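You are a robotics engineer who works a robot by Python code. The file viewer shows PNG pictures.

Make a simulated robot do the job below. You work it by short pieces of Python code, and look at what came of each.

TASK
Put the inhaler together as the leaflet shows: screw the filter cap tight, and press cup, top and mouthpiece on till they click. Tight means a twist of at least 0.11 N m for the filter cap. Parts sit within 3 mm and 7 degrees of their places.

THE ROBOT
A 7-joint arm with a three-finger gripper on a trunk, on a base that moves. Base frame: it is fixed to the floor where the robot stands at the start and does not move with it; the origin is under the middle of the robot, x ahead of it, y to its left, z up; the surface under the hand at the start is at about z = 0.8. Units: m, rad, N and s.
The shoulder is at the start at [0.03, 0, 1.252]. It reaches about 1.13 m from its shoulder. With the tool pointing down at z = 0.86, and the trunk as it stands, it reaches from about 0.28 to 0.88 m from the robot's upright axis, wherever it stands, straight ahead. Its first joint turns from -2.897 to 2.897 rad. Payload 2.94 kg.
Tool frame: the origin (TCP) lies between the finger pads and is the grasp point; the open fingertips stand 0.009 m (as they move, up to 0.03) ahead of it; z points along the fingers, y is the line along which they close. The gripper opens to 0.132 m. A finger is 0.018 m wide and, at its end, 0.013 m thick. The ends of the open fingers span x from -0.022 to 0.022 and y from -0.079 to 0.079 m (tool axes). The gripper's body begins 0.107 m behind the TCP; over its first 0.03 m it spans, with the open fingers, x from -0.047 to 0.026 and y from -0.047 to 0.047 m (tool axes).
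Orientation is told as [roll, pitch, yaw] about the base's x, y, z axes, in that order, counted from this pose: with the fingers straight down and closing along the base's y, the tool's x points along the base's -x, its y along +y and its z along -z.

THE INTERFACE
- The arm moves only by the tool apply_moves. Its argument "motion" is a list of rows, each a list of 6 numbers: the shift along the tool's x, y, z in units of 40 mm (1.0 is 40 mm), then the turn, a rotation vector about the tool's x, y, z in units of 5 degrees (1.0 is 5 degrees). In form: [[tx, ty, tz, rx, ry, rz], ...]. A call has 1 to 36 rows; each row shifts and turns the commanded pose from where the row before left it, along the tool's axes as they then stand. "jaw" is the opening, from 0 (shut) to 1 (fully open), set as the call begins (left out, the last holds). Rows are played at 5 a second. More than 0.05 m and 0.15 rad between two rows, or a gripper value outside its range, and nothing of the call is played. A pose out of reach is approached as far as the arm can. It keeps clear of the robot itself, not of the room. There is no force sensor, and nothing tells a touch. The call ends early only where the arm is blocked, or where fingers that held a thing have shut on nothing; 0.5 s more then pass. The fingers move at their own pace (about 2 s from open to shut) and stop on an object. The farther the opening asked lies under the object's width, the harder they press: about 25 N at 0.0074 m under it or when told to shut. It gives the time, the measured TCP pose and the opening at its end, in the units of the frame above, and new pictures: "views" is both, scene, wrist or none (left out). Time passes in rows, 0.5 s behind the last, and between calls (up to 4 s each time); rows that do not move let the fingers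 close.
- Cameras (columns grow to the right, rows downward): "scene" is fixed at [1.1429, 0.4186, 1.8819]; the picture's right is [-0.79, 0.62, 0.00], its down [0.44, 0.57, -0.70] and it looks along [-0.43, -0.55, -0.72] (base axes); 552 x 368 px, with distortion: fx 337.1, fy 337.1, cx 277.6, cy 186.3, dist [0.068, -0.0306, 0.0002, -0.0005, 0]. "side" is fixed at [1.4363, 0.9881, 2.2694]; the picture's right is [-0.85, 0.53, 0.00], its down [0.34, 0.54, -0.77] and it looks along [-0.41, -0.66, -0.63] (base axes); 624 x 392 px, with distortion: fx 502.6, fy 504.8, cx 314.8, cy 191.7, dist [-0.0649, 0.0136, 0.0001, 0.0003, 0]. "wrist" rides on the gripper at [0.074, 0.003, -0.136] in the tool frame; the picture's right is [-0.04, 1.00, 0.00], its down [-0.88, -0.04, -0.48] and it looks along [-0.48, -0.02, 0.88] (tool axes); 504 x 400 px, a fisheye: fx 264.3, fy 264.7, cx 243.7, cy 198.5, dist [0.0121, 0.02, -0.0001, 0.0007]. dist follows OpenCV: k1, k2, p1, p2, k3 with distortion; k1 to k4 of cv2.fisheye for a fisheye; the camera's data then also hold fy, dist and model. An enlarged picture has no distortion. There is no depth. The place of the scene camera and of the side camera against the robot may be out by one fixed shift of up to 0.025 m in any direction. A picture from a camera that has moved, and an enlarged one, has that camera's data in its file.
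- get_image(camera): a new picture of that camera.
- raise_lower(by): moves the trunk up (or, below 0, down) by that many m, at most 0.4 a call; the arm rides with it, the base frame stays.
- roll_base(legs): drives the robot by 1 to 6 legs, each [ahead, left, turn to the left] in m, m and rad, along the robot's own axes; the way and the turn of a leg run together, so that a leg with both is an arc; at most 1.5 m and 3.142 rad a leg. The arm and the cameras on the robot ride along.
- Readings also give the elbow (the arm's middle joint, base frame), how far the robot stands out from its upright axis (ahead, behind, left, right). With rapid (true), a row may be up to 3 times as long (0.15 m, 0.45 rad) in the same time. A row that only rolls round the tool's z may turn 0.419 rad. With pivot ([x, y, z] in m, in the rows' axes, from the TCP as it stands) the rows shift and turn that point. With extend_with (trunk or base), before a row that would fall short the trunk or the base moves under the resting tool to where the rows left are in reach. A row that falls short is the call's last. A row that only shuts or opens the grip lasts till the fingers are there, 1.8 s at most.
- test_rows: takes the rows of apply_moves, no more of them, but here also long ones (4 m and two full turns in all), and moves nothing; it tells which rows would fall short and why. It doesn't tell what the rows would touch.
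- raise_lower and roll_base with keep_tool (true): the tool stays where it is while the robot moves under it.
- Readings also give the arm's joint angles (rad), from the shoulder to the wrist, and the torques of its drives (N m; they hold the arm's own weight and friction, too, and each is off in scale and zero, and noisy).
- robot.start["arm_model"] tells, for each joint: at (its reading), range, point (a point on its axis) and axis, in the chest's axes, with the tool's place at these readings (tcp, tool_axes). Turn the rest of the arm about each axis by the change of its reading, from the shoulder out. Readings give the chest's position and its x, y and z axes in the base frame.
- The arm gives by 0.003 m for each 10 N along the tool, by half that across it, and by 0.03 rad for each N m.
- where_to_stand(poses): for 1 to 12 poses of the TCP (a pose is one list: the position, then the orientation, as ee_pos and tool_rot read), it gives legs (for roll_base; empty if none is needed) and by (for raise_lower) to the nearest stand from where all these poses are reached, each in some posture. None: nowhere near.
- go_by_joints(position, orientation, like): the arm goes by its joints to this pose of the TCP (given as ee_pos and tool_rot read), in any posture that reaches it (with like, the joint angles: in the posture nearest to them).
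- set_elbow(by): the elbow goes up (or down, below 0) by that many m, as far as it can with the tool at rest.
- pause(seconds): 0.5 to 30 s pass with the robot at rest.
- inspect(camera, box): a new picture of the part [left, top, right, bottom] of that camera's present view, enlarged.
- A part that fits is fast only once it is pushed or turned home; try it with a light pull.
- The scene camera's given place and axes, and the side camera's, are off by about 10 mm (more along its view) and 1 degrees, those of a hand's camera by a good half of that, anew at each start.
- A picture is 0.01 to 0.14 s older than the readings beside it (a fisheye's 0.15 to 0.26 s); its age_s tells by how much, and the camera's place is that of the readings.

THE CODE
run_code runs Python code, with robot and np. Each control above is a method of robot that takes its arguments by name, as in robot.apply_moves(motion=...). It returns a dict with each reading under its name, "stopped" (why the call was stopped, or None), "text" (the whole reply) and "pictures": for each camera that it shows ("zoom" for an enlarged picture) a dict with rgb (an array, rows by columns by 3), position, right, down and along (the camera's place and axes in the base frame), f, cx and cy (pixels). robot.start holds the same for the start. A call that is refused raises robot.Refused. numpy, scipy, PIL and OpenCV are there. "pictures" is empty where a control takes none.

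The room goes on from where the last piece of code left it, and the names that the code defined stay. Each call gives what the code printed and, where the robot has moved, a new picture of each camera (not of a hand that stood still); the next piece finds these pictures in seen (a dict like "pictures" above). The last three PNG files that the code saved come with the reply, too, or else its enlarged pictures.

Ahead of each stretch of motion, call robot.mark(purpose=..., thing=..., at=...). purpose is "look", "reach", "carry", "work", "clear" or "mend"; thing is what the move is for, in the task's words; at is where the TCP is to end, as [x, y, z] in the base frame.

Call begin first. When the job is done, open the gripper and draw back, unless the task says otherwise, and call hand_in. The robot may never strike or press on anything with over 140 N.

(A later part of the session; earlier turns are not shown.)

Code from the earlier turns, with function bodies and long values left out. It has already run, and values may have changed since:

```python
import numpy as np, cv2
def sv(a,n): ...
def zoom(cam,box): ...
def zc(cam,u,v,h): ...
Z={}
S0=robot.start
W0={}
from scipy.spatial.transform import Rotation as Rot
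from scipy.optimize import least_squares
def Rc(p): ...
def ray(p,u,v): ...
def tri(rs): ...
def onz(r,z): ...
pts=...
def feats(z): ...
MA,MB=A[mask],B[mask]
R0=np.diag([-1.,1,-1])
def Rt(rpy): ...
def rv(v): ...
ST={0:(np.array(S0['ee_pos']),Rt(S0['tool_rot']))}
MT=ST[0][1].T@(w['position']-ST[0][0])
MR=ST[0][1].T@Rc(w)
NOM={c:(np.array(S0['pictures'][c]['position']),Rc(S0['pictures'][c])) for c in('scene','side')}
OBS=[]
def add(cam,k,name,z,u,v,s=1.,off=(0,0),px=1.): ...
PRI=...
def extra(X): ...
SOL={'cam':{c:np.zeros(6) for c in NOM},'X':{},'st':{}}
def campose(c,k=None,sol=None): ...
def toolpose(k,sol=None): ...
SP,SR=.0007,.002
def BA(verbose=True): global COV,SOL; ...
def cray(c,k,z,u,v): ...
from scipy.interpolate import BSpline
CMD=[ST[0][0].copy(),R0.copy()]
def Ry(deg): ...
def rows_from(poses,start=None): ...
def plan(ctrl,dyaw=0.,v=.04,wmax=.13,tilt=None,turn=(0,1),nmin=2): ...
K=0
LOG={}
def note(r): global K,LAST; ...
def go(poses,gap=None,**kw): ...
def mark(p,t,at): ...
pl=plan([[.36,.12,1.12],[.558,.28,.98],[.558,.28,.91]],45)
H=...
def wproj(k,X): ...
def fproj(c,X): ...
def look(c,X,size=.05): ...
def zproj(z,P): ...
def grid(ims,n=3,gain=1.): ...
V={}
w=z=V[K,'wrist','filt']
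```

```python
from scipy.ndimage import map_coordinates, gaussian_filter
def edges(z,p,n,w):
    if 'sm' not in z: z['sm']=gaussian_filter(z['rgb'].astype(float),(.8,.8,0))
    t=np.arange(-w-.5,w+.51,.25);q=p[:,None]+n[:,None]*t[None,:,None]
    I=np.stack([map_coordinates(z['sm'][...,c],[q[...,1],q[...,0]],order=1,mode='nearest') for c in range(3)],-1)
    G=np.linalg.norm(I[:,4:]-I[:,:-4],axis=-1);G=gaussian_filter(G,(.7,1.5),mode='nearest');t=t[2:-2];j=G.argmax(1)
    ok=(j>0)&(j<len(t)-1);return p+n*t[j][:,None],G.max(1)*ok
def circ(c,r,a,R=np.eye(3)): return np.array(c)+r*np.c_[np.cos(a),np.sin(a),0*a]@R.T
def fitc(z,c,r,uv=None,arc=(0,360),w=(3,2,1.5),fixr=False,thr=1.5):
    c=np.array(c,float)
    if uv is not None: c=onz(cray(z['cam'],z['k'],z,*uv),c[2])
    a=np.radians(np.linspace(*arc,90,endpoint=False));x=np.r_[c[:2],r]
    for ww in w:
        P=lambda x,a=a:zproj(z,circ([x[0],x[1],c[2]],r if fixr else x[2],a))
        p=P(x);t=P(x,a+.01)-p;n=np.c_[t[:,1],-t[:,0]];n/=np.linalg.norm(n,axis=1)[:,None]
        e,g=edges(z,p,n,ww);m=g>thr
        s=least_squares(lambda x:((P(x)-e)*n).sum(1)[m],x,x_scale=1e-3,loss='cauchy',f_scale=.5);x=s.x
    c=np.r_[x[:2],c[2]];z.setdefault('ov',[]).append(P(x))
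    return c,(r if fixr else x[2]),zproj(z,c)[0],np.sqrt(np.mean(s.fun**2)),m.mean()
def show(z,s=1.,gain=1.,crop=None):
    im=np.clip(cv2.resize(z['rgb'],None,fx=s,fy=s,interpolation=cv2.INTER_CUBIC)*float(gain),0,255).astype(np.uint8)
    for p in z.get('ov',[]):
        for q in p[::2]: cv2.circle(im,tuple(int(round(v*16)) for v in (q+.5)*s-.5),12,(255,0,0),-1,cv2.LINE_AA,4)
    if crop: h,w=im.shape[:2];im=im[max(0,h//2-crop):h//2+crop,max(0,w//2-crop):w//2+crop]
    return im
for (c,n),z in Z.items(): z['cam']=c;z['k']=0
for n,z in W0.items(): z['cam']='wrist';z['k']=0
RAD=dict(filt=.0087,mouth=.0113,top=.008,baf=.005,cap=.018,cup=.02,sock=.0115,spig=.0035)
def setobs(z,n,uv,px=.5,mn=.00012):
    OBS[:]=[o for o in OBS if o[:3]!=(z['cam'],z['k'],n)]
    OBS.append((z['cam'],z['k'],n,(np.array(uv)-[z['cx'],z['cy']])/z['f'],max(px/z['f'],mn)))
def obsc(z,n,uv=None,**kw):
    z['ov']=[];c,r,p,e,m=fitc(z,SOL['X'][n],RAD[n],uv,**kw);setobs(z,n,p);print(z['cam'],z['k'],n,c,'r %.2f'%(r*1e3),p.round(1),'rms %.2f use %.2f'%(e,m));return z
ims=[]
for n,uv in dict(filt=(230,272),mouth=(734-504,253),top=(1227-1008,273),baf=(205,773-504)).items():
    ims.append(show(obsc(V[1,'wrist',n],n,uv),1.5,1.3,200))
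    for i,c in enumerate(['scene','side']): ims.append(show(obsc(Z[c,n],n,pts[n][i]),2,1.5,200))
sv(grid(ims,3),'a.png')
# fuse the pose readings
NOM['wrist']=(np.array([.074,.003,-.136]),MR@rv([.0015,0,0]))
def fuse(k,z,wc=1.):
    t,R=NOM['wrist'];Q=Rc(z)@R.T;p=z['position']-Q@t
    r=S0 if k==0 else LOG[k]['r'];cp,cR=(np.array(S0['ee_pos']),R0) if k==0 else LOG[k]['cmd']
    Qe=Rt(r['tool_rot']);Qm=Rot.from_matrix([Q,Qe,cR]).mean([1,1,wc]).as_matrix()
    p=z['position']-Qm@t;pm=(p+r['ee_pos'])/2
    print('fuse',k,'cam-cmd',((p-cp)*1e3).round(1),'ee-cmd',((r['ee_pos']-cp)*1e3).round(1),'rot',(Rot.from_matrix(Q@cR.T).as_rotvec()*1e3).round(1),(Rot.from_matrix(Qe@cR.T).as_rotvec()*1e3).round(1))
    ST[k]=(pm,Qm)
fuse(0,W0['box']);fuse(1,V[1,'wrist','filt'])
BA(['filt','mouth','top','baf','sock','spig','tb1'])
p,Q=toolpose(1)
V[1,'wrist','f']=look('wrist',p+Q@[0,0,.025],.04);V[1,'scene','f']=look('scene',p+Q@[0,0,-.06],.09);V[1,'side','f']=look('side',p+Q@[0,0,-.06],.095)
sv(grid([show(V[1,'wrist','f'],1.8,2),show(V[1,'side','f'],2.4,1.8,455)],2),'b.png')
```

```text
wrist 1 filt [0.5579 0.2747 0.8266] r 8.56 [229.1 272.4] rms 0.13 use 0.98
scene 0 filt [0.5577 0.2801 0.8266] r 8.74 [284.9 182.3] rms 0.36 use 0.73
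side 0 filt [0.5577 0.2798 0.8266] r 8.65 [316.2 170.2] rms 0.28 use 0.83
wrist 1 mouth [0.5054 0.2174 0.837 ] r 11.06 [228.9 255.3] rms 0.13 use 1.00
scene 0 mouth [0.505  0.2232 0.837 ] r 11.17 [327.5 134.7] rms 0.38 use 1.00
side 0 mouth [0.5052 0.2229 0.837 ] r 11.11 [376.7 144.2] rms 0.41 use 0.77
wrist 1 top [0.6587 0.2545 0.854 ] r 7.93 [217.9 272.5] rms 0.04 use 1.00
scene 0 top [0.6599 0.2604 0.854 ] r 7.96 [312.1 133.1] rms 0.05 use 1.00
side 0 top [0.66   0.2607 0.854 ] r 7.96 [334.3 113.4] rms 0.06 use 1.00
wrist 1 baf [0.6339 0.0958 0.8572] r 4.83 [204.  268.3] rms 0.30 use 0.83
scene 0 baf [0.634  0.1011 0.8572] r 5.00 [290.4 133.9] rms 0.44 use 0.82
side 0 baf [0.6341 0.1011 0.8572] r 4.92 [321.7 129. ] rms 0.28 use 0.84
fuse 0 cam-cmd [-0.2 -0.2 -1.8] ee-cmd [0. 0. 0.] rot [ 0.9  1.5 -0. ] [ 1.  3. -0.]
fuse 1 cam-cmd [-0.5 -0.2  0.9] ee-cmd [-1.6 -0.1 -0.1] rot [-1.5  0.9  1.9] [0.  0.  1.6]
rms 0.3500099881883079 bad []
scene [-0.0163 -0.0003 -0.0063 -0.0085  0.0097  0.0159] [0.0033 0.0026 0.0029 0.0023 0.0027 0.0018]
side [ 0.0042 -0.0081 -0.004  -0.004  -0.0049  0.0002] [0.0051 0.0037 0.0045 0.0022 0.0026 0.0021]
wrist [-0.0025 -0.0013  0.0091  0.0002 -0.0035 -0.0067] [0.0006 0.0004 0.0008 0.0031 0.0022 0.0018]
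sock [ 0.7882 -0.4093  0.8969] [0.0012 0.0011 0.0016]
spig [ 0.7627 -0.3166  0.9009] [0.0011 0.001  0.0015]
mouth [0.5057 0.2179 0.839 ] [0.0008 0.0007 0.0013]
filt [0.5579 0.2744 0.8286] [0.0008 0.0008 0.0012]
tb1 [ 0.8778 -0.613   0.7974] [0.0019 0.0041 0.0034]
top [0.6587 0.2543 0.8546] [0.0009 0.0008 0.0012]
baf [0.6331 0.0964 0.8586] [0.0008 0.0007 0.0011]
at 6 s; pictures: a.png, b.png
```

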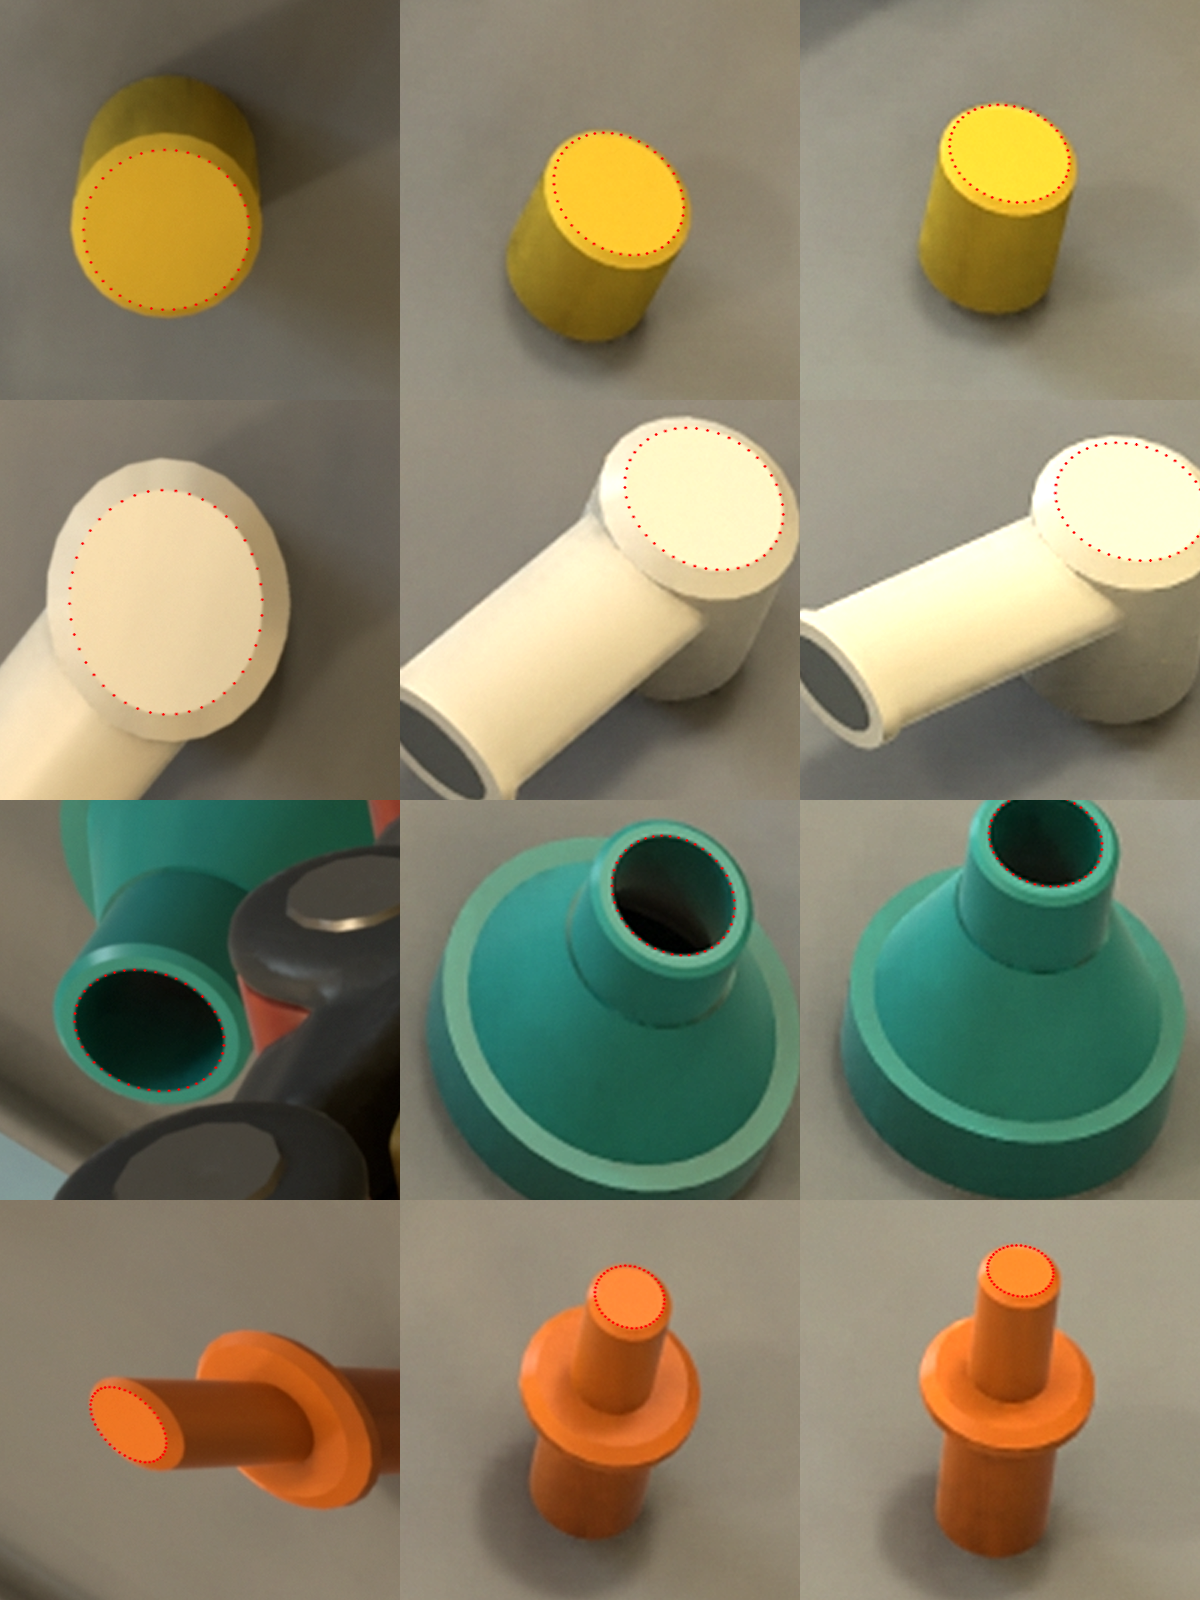

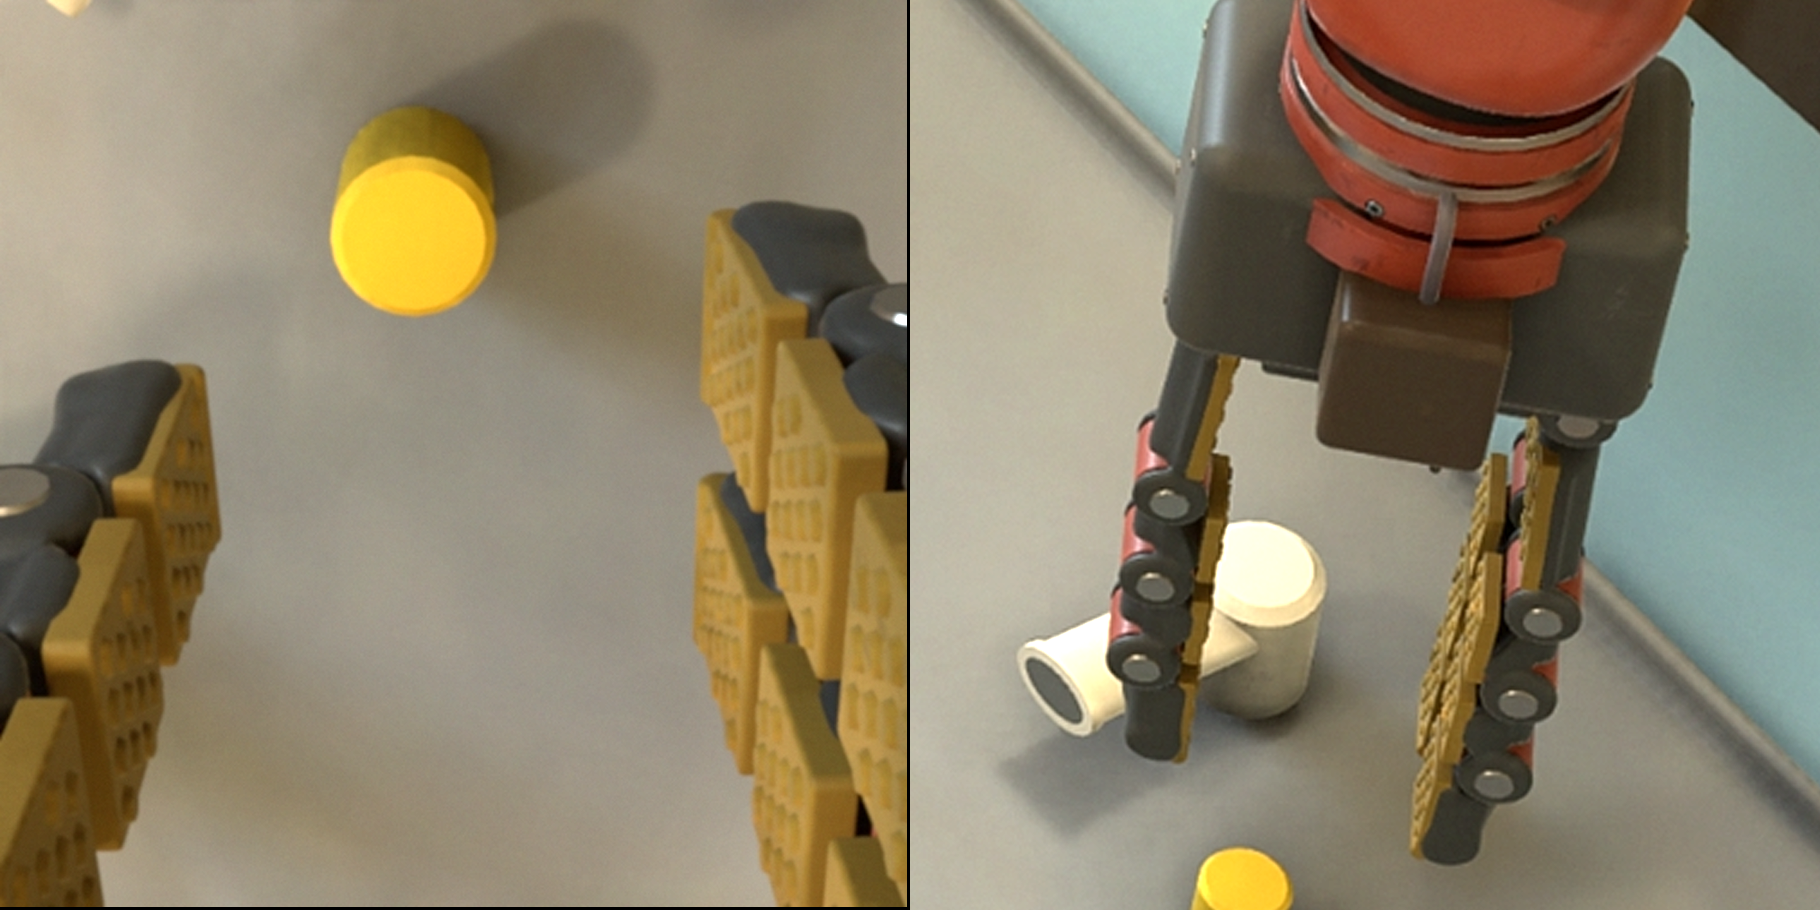

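```python
def tray(z,u,v,s=1.):
    t,R=campose('wrist');u=(u+.5)/s-.5;v=(v+.5)/s-.5;d=R@np.array([(u-z['cx'])/z['f'],(v-z['cy'])/z['f'],1]);return t,d/np.linalg.norm(d)
def onax(r,i,val): o,d=r;return o+d*(val-o[i])/d[i]
z=V[1,'wrist','f']
for uv,x in [((204,365),.009),((222,537),-.009),((706,211),.022),((701,400),.004),((699,476),-.004),((694,636),-.022)]: print(onax(tray(z,*uv,1.8),0,x))
def prof(z,ax,uvs,r0,z0,refine=None):
    """circle on a known axis through picked pixels"""
    f=lambda x:[np.linalg.norm(onz(cray(z['cam'],z['k'],z,*uv),x[1])[:2]-ax[:2])-x[0] for uv in uvs]
    x=least_squares(f,[r0,z0],x_scale=1e-3,xtol=1e-12,gtol=1e-14).x;z.setdefault('ov',[]).append(zproj(z,circ([ax[0],ax[1],x[1]],x[0],np.linspace(0,6.28,90))));return (x*1e3).round(1)
for n in ['cap','cup']:
    for i,c in enumerate(['scene','side']): obsc(Z[c,n],n,pts[n][i])
for z in [Z['scene','box'],Z['side','box'],W0['box']]: obsc(z,'sock')
BA(['cap','cup','sock']);X=SOL['X']
s=lambda n,ox,oy,uvs,r,zz: print(n,'top %.1f'%(X[n][2]*1e3),prof(Z['side',n],X[n],[(u-ox,v-oy) for u,v in uvs],r,zz))
s('filt',624,388,[(896,606),(930,637),(963,617)],.01,.8)
print(prof(V[1,'wrist','filt'],X['filt'],[(173,222),(233,169),(290,222)],.01,.8),prof(V[1,'wrist','filt'],X['filt'],[(166,268),(230,208),(294,268),(230,330)],.01,.82))
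s('cap',0,0,[(258,222),(320,271),(381,226)],.02,.8)
s('cup',624,0,[(879,218),(942,268),(1004,222)],.02,.82);s('cup',624,0,[(908,266),(937,290),(966,268)],.009,.8)
s('baf',1248,0,[(1529,247),(1557,271),(1585,250)],.008,.8);s('baf',1248,0,[(1520,184),(1563,219),(1607,187)],.013,.835);s('baf',1248,0,[(1547,178),(1566,194),(1585,180)],.006,.838)
s('top',1248,388,[(1481,606),(1563,681),(1645,622)],.025,.8);s('top',1248,388,[(1485,580),(1568,653),(1651,588)],.025,.815);s('top',1248,388,[(1497,580),(1568,643),(1640,587)],.021,.815);s('top',1248,388,[(1540,537),(1577,568),(1615,540)],.011,.84);s('top',1248,388,[(1545,503),(1582,534),(1619,507)],.011,.85)
s('mouth',0,388,[(328,622),(368,642),(414,608)],.014,.8);print(prof(V[1,'wrist','mouth'],X['mouth'],[(654-504,250),(735-504,157),(816-504,252),(735-504,346)],.014,.835))
sv(grid([show(Z['side',n],2,1.5,250) for n in pts],3),'a.png')
```

```text
[ 0.009  -0.0228  0.0298]
[-0.009  -0.0229  0.0301]
[0.022  0.0228 0.0294]
[0.004  0.0229 0.0295]
[-0.004   0.023   0.0299]
[-0.022   0.0231  0.0306]
scene 0 cap [ 0.6483 -0.0631  0.8344] r 18.24 [282.3 161.9] rms 0.37 use 0.86
side 0 cap [ 0.6483 -0.0633  0.8344] r 18.28 [322.3 154.3] rms 0.31 use 0.91
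scene 0 cup [ 0.5222 -0.0229  0.8592] r 19.90 [276.9 149.1] rms 0.24 use 0.89
side 0 cup [ 0.5221 -0.0229  0.8592] r 19.93 [326.3 145.2] rms 0.24 use 0.90
scene 0 sock [ 0.7894 -0.409   0.8969] r 10.53 [195.  100.6] rms 0.36 use 1.00
side 0 sock [ 0.7897 -0.4087  0.8969] r 10.43 [242.8  94.5] rms 0.17 use 0.97
wrist 0 sock [ 0.7889 -0.4094  0.8969] r 10.23 [151.3 263.4] rms 0.25 use 1.00
rms 0.330187814530422 bad []
scene [-0.0162  0.0001 -0.0066 -0.0081  0.0096  0.0158] [0.0033 0.0026 0.0028 0.0023 0.0026 0.0018]
side [ 0.0043 -0.0076 -0.0047 -0.0036 -0.005   0.0001] [0.005  0.0037 0.0044 0.0022 0.0026 0.0021]
wrist [-0.0027 -0.0014  0.0092  0.0009 -0.0033 -0.0065] [0.0005 0.0004 0.0008 0.003  0.0022 0.0018]
cap [ 0.6488 -0.0626  0.8353] [0.001  0.001  0.0017]
cup [ 0.5224 -0.0227  0.8595] [0.001  0.0009 0.0016]
sock [ 0.7892 -0.4095  0.8962] [0.0011 0.001  0.0015]
filt top 828.6 [  9.7 804.1]
[  9.9 804.7] [  9.8 827.5]
cap top 835.3 [ 19.5 802.7]
cup top 859.5 [ 20.  824.3]
cup top 859.5 [  9.4 802.5]
baf top 858.6 [  8.5 803. ]
baf top 858.6 [ 13.  832.8]
baf top 858.6 [  5.7 835.8]
top top 854.5 [ 23.4 802.1]
top top 854.5 [ 23.7 815.9]
top top 854.5 [ 20.4 816.1]
top top 854.5 [ 10.7 838.3]
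top top 854.5 [ 10.4 853.5]
mouth top 838.9 [ 15.2 807.1]
[ 14.1 835.3]
at 6 s; pictures: a.png
```

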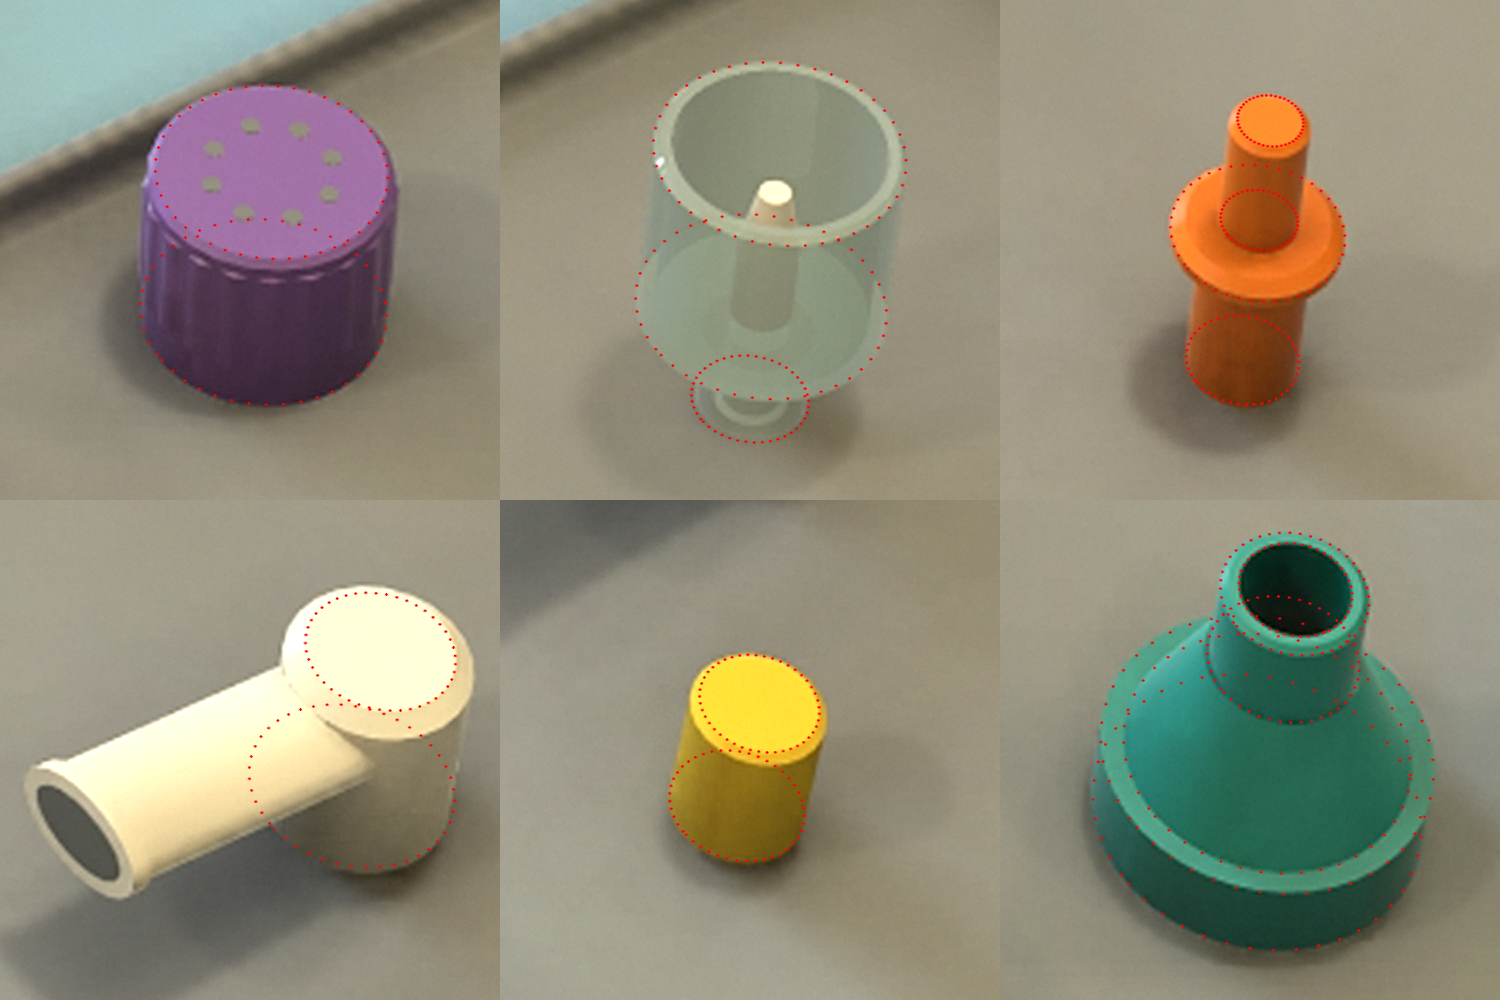

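```python
def tocmd(P):
    """commanded place for a wanted true TCP place, relative to the present stop"""
    return np.array(P)+CMD[0]-toolpose(K)[0]
def hold(n=1): return [(CMD[0].copy(),CMD[1].copy())]*n
print(toolpose(1)[0]-CMD[0])
tg=tocmd(SOL['X']['filt']+[0,0,.0175]-CMD[1]@[0,.0004,0])
mark('reach','filter',tg)
go(plan([[tg[0],tg[1],.885],tg],v=.02),gap=.034)
V[K,'wrist','filt']=z=look('wrist',SOL['X']['filt'],.03);fuse(K,z)
ims=[show(obsc(z,'filt',w=(14,4,2)),1,1.4)]
for n in ['mouth','baf']:
    V[K,'wrist',n]=z=look('wrist',SOL['X'][n],.025)
    if z: ims.append(show(z,1,1.4))
sv(grid(ims),'a.png')
```

```text
[-0.0012  0.      0.0002]
2 t 7.3 stopped None pos [0.5595, 0.2745, 0.8472] rot [0.0, 0.002, 0.787] gap 0.0336 | meas-cmd mm [0.1 0.5 1.4] mrad [-1.  1.  2.]
   q [-0.478, 0.616, 0.649, 1.374, 0.0, 0.497, -0.307] tau [1.41, -33.81, -20.43, -8.47, -0.03, -0.07, -0.18] chest [0.0065, 0.0045, 1.2518]
fuse 2 cam-cmd [-0.2  0.4  1.4] ee-cmd [0.1 0.5 1.4] rot [-1.8  4.  -0.2] [-1.4  1.4  1.6]
wrist 2 filt [0.5588 0.2739 0.8286] r 9.39 [245.3 260.2] rms 0.72 use 0.50
at 7 s; pictures: scene, wrist, side, a.png
```

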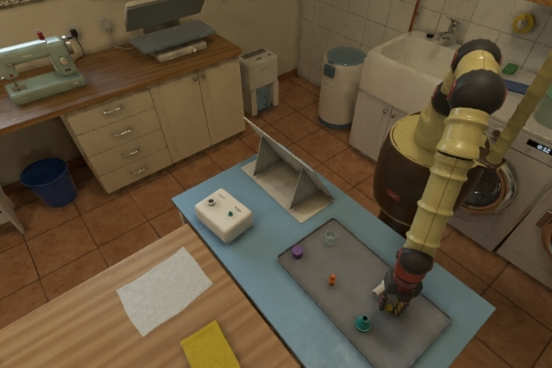

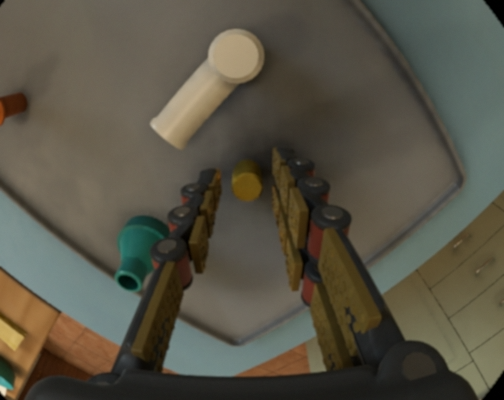

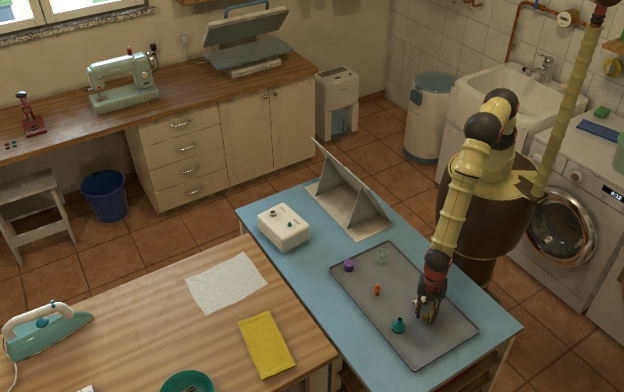

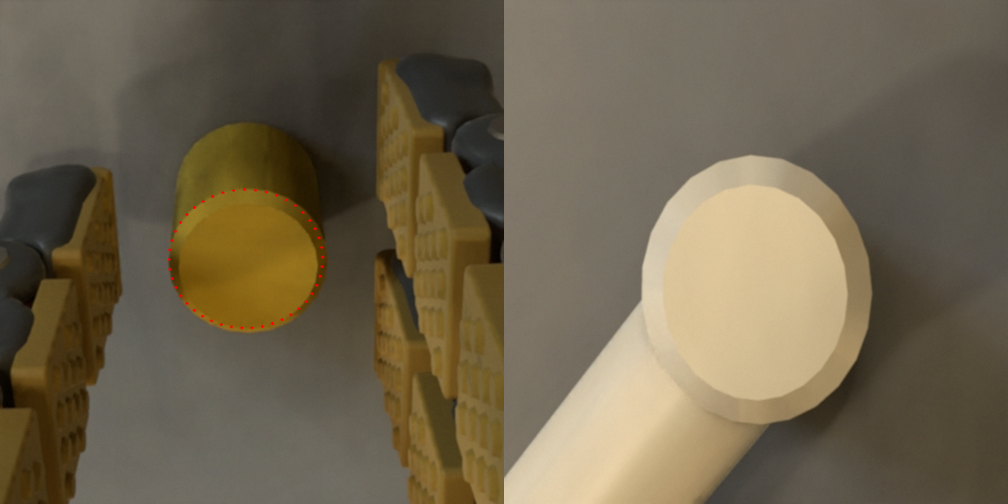

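```python
RAD.update(filt=.0085,mouth=.0110,top=.00793,baf=.0049,cap=.0182,cup=.0199,sock=.0104)
ims=[show(obsc(V[2,'wrist','filt'],'filt',(249,267),thr=.8),1,1.4),show(obsc(V[2,'wrist','mouth'],'mouth',(251,295)))]
V[2,'wrist','top']=z=look('wrist',SOL['X']['top'],.025);ims.append(show(obsc(z,'top',w=(10,4,2)),1,1.4))
sv(grid(ims),'a.png');BA(['filt','mouth','top'])
def intool(P,k=None):
    p,Q=toolpose(K if k is None else k);return (np.array(P)-p)@Q
print(intool(SOL['X']['filt']),[toolpose(k)[0]-LOG[k]['cmd'][0] for k in(1,2)])
V[2,'wrist','spout']=z=look('wrist',SOL['X']['mouth']+[.025,0,0],.045);sv(show(z,2,1.3),'b.png')
```

```text
wrist 2 filt [0.5593 0.2747 0.8286] r 8.50 [247.7 267.1] rms 0.19 use 0.84
wrist 2 mouth [0.507  0.218  0.8389] r 10.98 [250.6 296.9] rms 0.18 use 1.00
wrist 2 top [0.6603 0.2546 0.8545] r 7.96 [275.3 242. ] rms 0.06 use 1.00
rms 0.32914756979170284 bad []
scene [-0.0159 -0.0003 -0.0059 -0.0086  0.0098  0.0164] [0.0032 0.0024 0.0027 0.0022 0.0025 0.0016]
side [ 0.0049 -0.0082 -0.0035 -0.0041 -0.0047  0.0007] [0.0048 0.0034 0.0042 0.0021 0.0025 0.0019]
wrist [-0.0025 -0.0012  0.0092  0.0002 -0.004  -0.0063] [0.0005 0.0004 0.0008 0.0029 0.0021 0.0018]
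mouth [0.5062 0.218  0.839 ] [0.0006 0.0006 0.0011]
filt [0.5585 0.2745 0.8287] [0.0007 0.0006 0.0011]
top [0.6593 0.2544 0.8547] [0.0008 0.0006 0.001 ]
[0.     0.0002 0.0183] [array([-0.0006,  0.0001,  0.0004]), array([-0.0007,  0.0004,  0.0012])]
at 7 s; pictures: a.png, b.png
```

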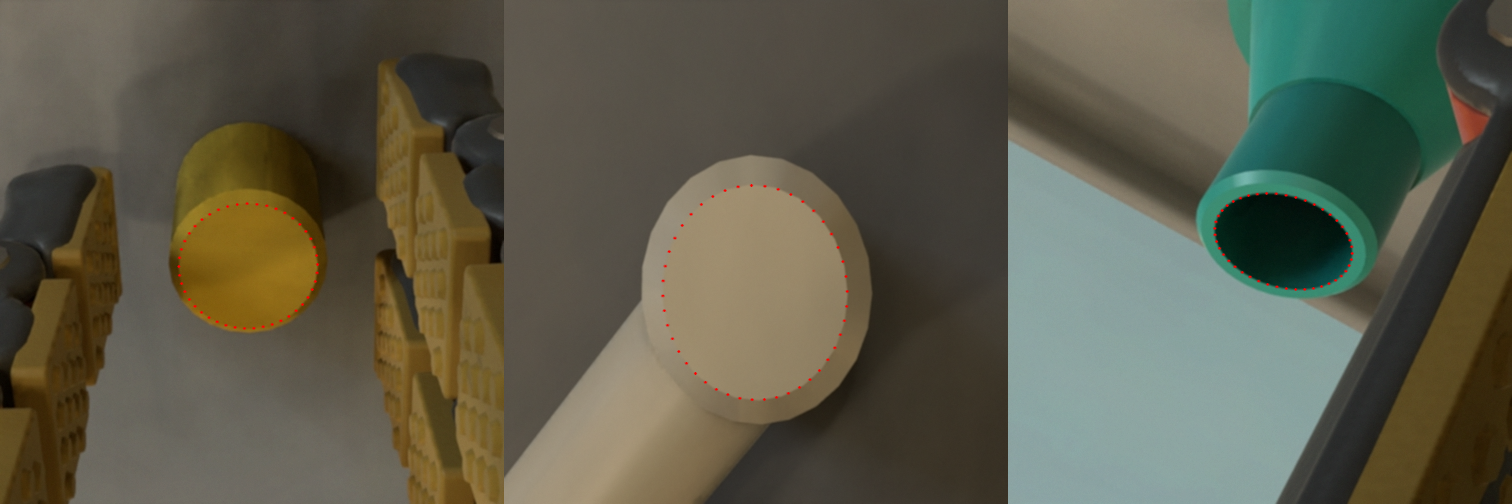

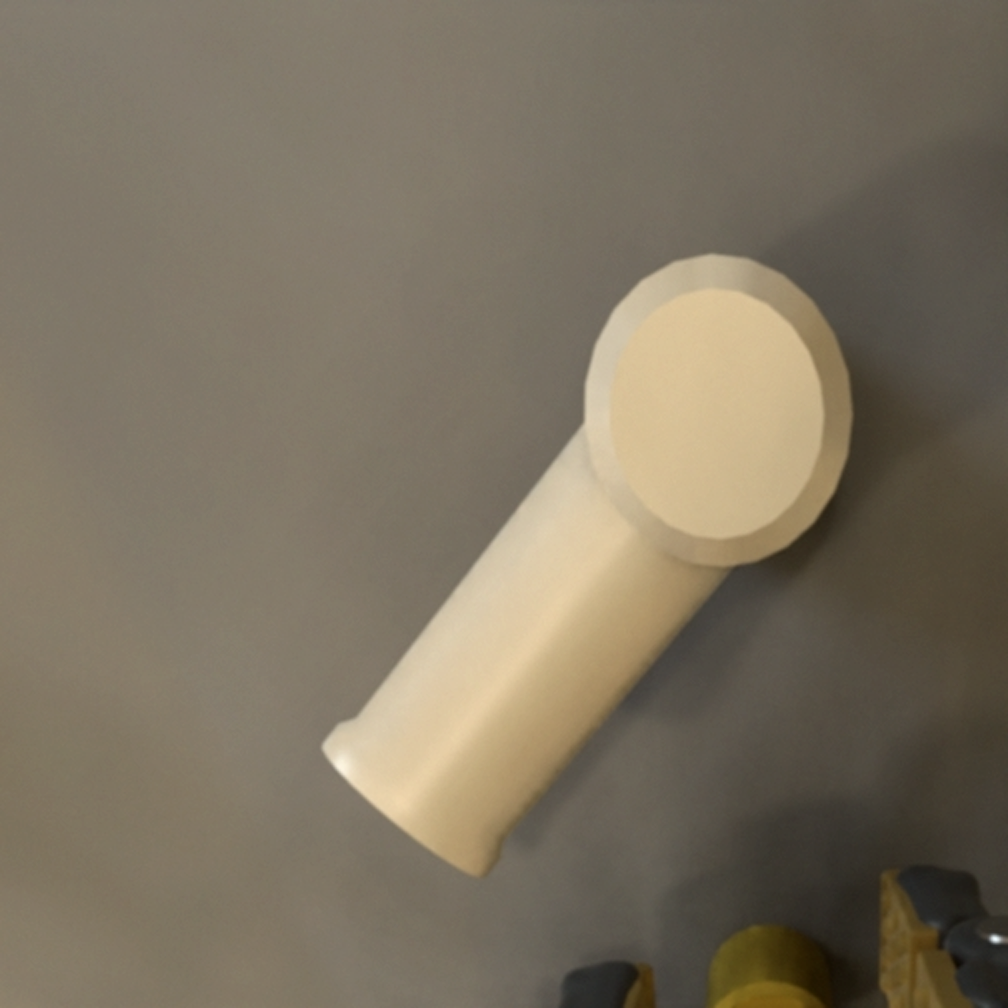

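```python
go(hold(),gap=.014)
ims=[]
for c in ['wrist','scene','side']:
    V[K,c,'filt']=z=look(c,SOL['X']['filt'],.035);ims.append(show(z,1.2 if c=='wrist' else 1.6,1.8,300))
fuse(K,V[K,'wrist','filt']);sv(grid(ims),'a.png')
```

```text
3 t 8.9 stopped None pos [0.5586, 0.2752, 0.8471] rot [-0.001, 0.005, 0.784] gap 0.0189 | meas-cmd mm [-0.8  1.2  1.3] mrad [-4.  3. -1.]
   q [-0.48, 0.616, 0.649, 1.374, -0.002, 0.501, -0.305] tau [0.68, -33.7, -21.38, -9.2, -0.21, 0.14, -0.16] chest [0.0065, 0.0045, 1.2517]
fuse 3 cam-cmd [-1.4  0.4  1.5] ee-cmd [-0.8  1.2  1.3] rot [-5.2  4.5 -0.4] [-4.2  2.8 -1.4]
at 9 s; pictures: scene, wrist, side, a.png
```

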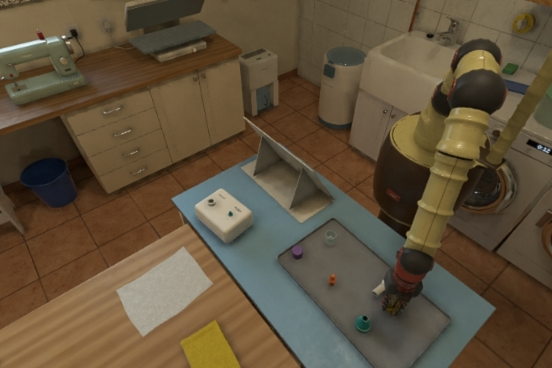

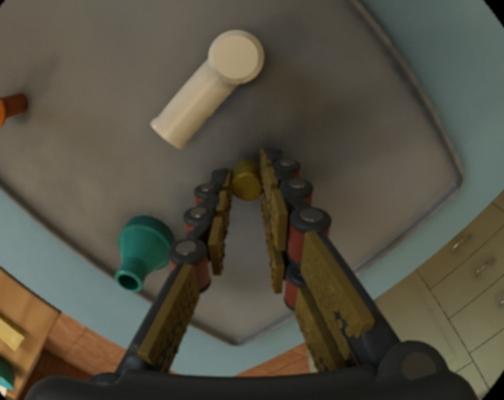

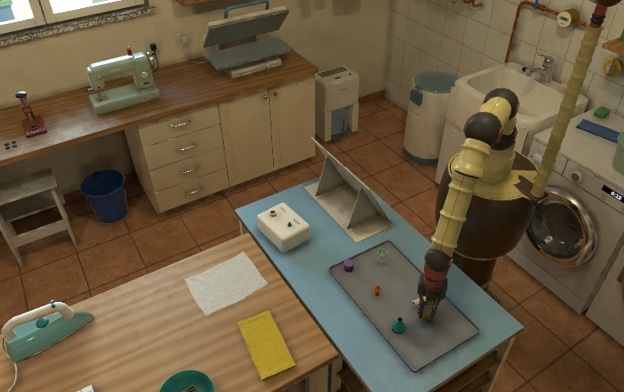

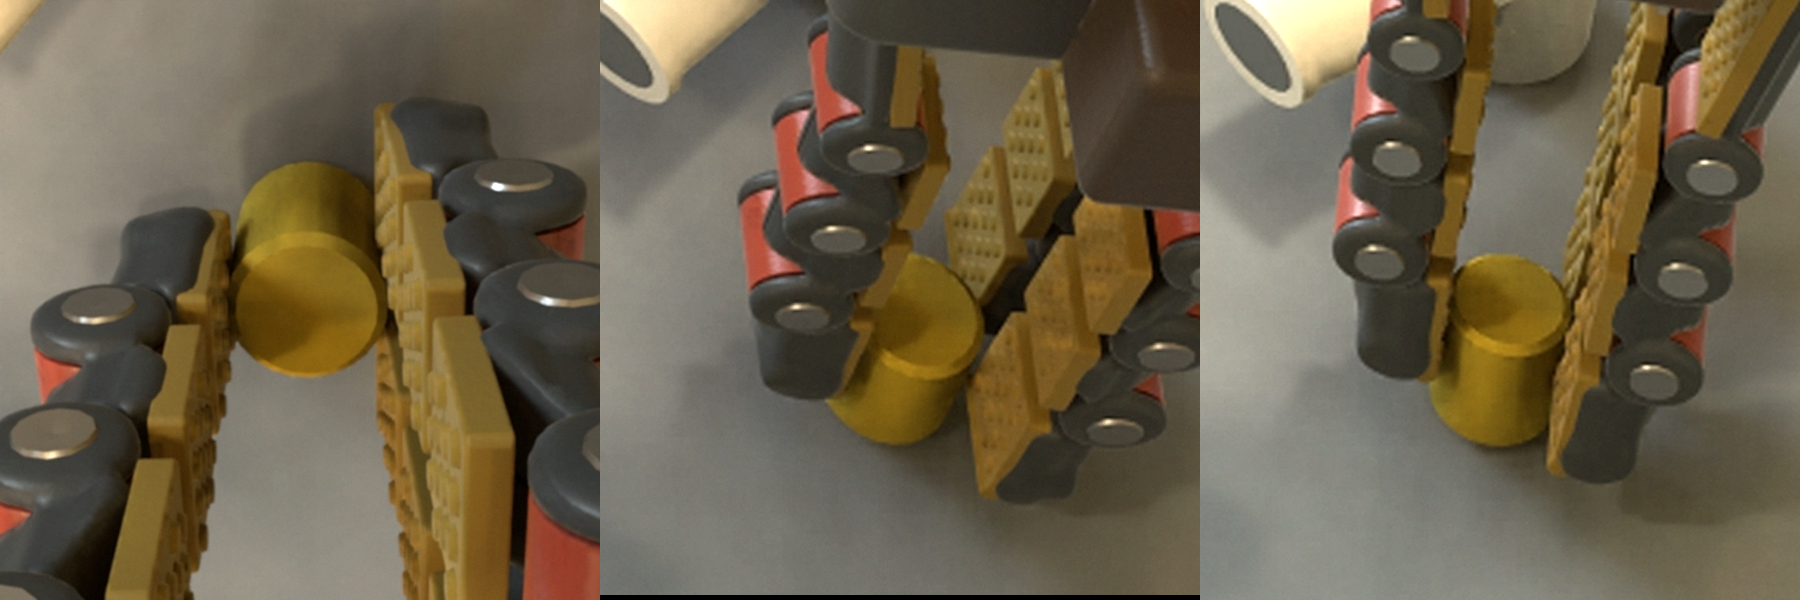

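```python
mark('carry','filter',[.789,-.41,.93])
go(plan([[CMD[0][0],CMD[0][1],.97],[.63,.2,1.0]]))
for n in ['mouth','top','baf','cap','cup']:
    z=look('wrist',SOL['X'][n],.035)
    if z: V[K,'wrist',n]=z;zz=z
fuse(K,zz);k4=K
r=robot.roll_base(legs=[[0,-.2,0]]);CMD[0]=CMD[0]+[0,-.2,0];note(r);print(r['text'])
for n in ['mouth','top','baf','cap','cup']:
    z=look('wrist',SOL['X'][n],.035)
    if z: V[K,'wrist',n]=z;zz=z
fuse(K,zz,0)
ks=[k for k in V if k[0]>=k4];print(ks);sv(grid([V[k]['rgb'] for k in ks],4,1.3),'a.png')
```

```text
4 t 11.0 stopped None pos [0.6275, 0.2012, 1.0017] rot [0.002, 0.003, 0.787] gap 0.0189 | meas-cmd mm [-2.5  1.2  1.7] mrad [-1.  4.  2.]
   q [-0.323, 0.457, 0.529, 1.389, 0.002, 0.764, -0.464] tau [0.56, -33.19, -22.74, -11.27, -0.23, 0.05, -0.07] chest [0.0067, 0.0034, 1.2503]
fuse 4 cam-cmd [-1.5  0.6  0.3] ee-cmd [-2.5  1.2  1.7] rot [-0.9  3.   1.6] [-0.7  3.5  1.6]
5 t 13.3 stopped None pos [0.6278, -0.0006, 0.9998] rot [0.002, 0.003, 0.787] gap 0.0189 | meas-cmd mm [-2.2 -0.6 -0.2] mrad [-1.  4.  2.]
   q [-0.323, 0.459, 0.529, 1.386, 0.002, 0.764, -0.464] tau [1.14, -32.65, -22.52, -11.95, -0.29, 0.15, -0.12] chest [0.007, -0.1996, 1.2509]
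time_s: 13.3
ee_pos: [0.6278, -0.0006, 0.9998]
tool_rot: [0.002, 0.003, 0.787]
finger_gap: 0.0189
joint angles: [-0.323, 0.459, 0.529, 1.386, 0.002, 0.764, -0.464]
joint torques: [1.14, -32.65, -22.52, -11.95, -0.29, 0.15, -0.12]
elbow: [0.3234, -0.1069, 1.5419]
trunk travel left (down, up): [-0.316, 0.224]
robot x, y, heading: [-0.0043, -0.2023, 0.003]
stands out: [0.692, 0.27, 0.279, 0.27]
chest position: [0.007, -0.1996, 1.2509]
chest axes: [[1.0, 0.001, -0.0053], [-0.001, 1.0, -0.0023], [0.0053, 0.0023, 1.0]]
fuse 5 cam-cmd [-1.6 -0.6 -0.8] ee-cmd [-2.2 -0.6 -0.2] rot [0.1 2.9 3.3] [-0.7  3.5  1.6]
[(4, 'wrist', 'mouth'), (4, 'wrist', 'top'), (4, 'wrist', 'baf'), (4, 'wrist', 'cap'), (5, 'wrist', 'mouth'), (5, 'wrist', 'top'), (5, 'wrist', 'baf'), (5, 'wrist', 'cap'), (5, 'wrist', 'cup')]
at 13 s; pictures: scene, wrist, side
```

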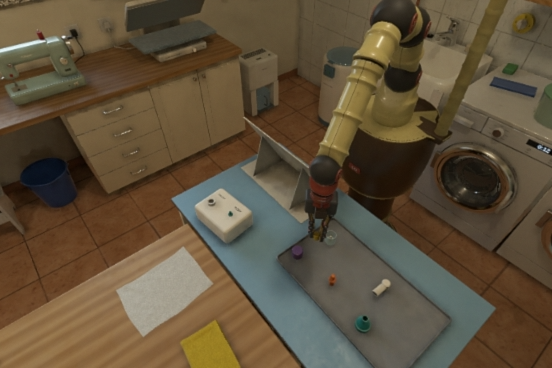

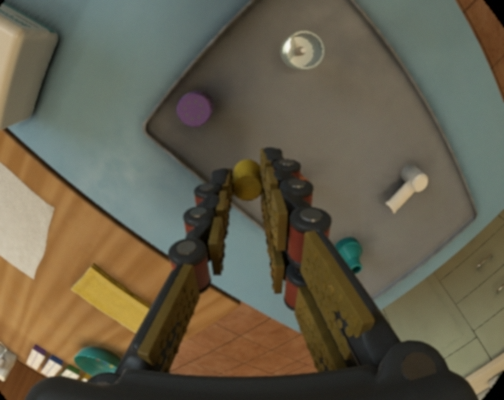

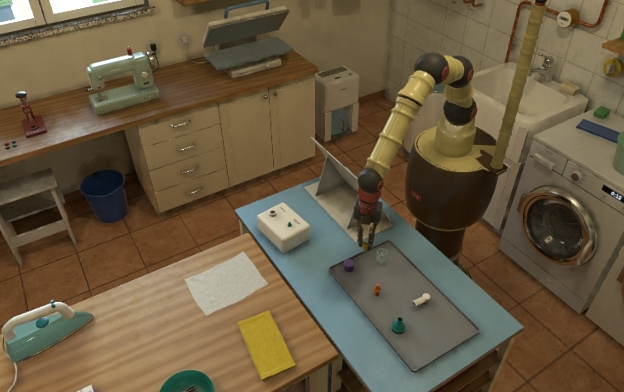

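```python
ims=[]
for k in ks:
    z=V[k];z['ov']=[zproj(z,circ(SOL['X'][k[2]],RAD[k[2]],np.linspace(0,6.28,60)))];ims.append(show(z,1,1.3))
sv(grid(ims,3),'c.png')
for n in ['p2','p3']: V[5,'wrist',n]=z=look('wrist',SOL['X'][n],.04);z['ov']=[zproj(z,SOL['X'][n])];print(z['ov'])
sv(grid([show(V[5,'wrist',n]) for n in ['p2','p3']]),'d.png')
```

```text
[array([[274.512 , 247.3504]])]
[array([[274.251 , 248.0017]])]
at 13 s; pictures: c.png, d.png
```

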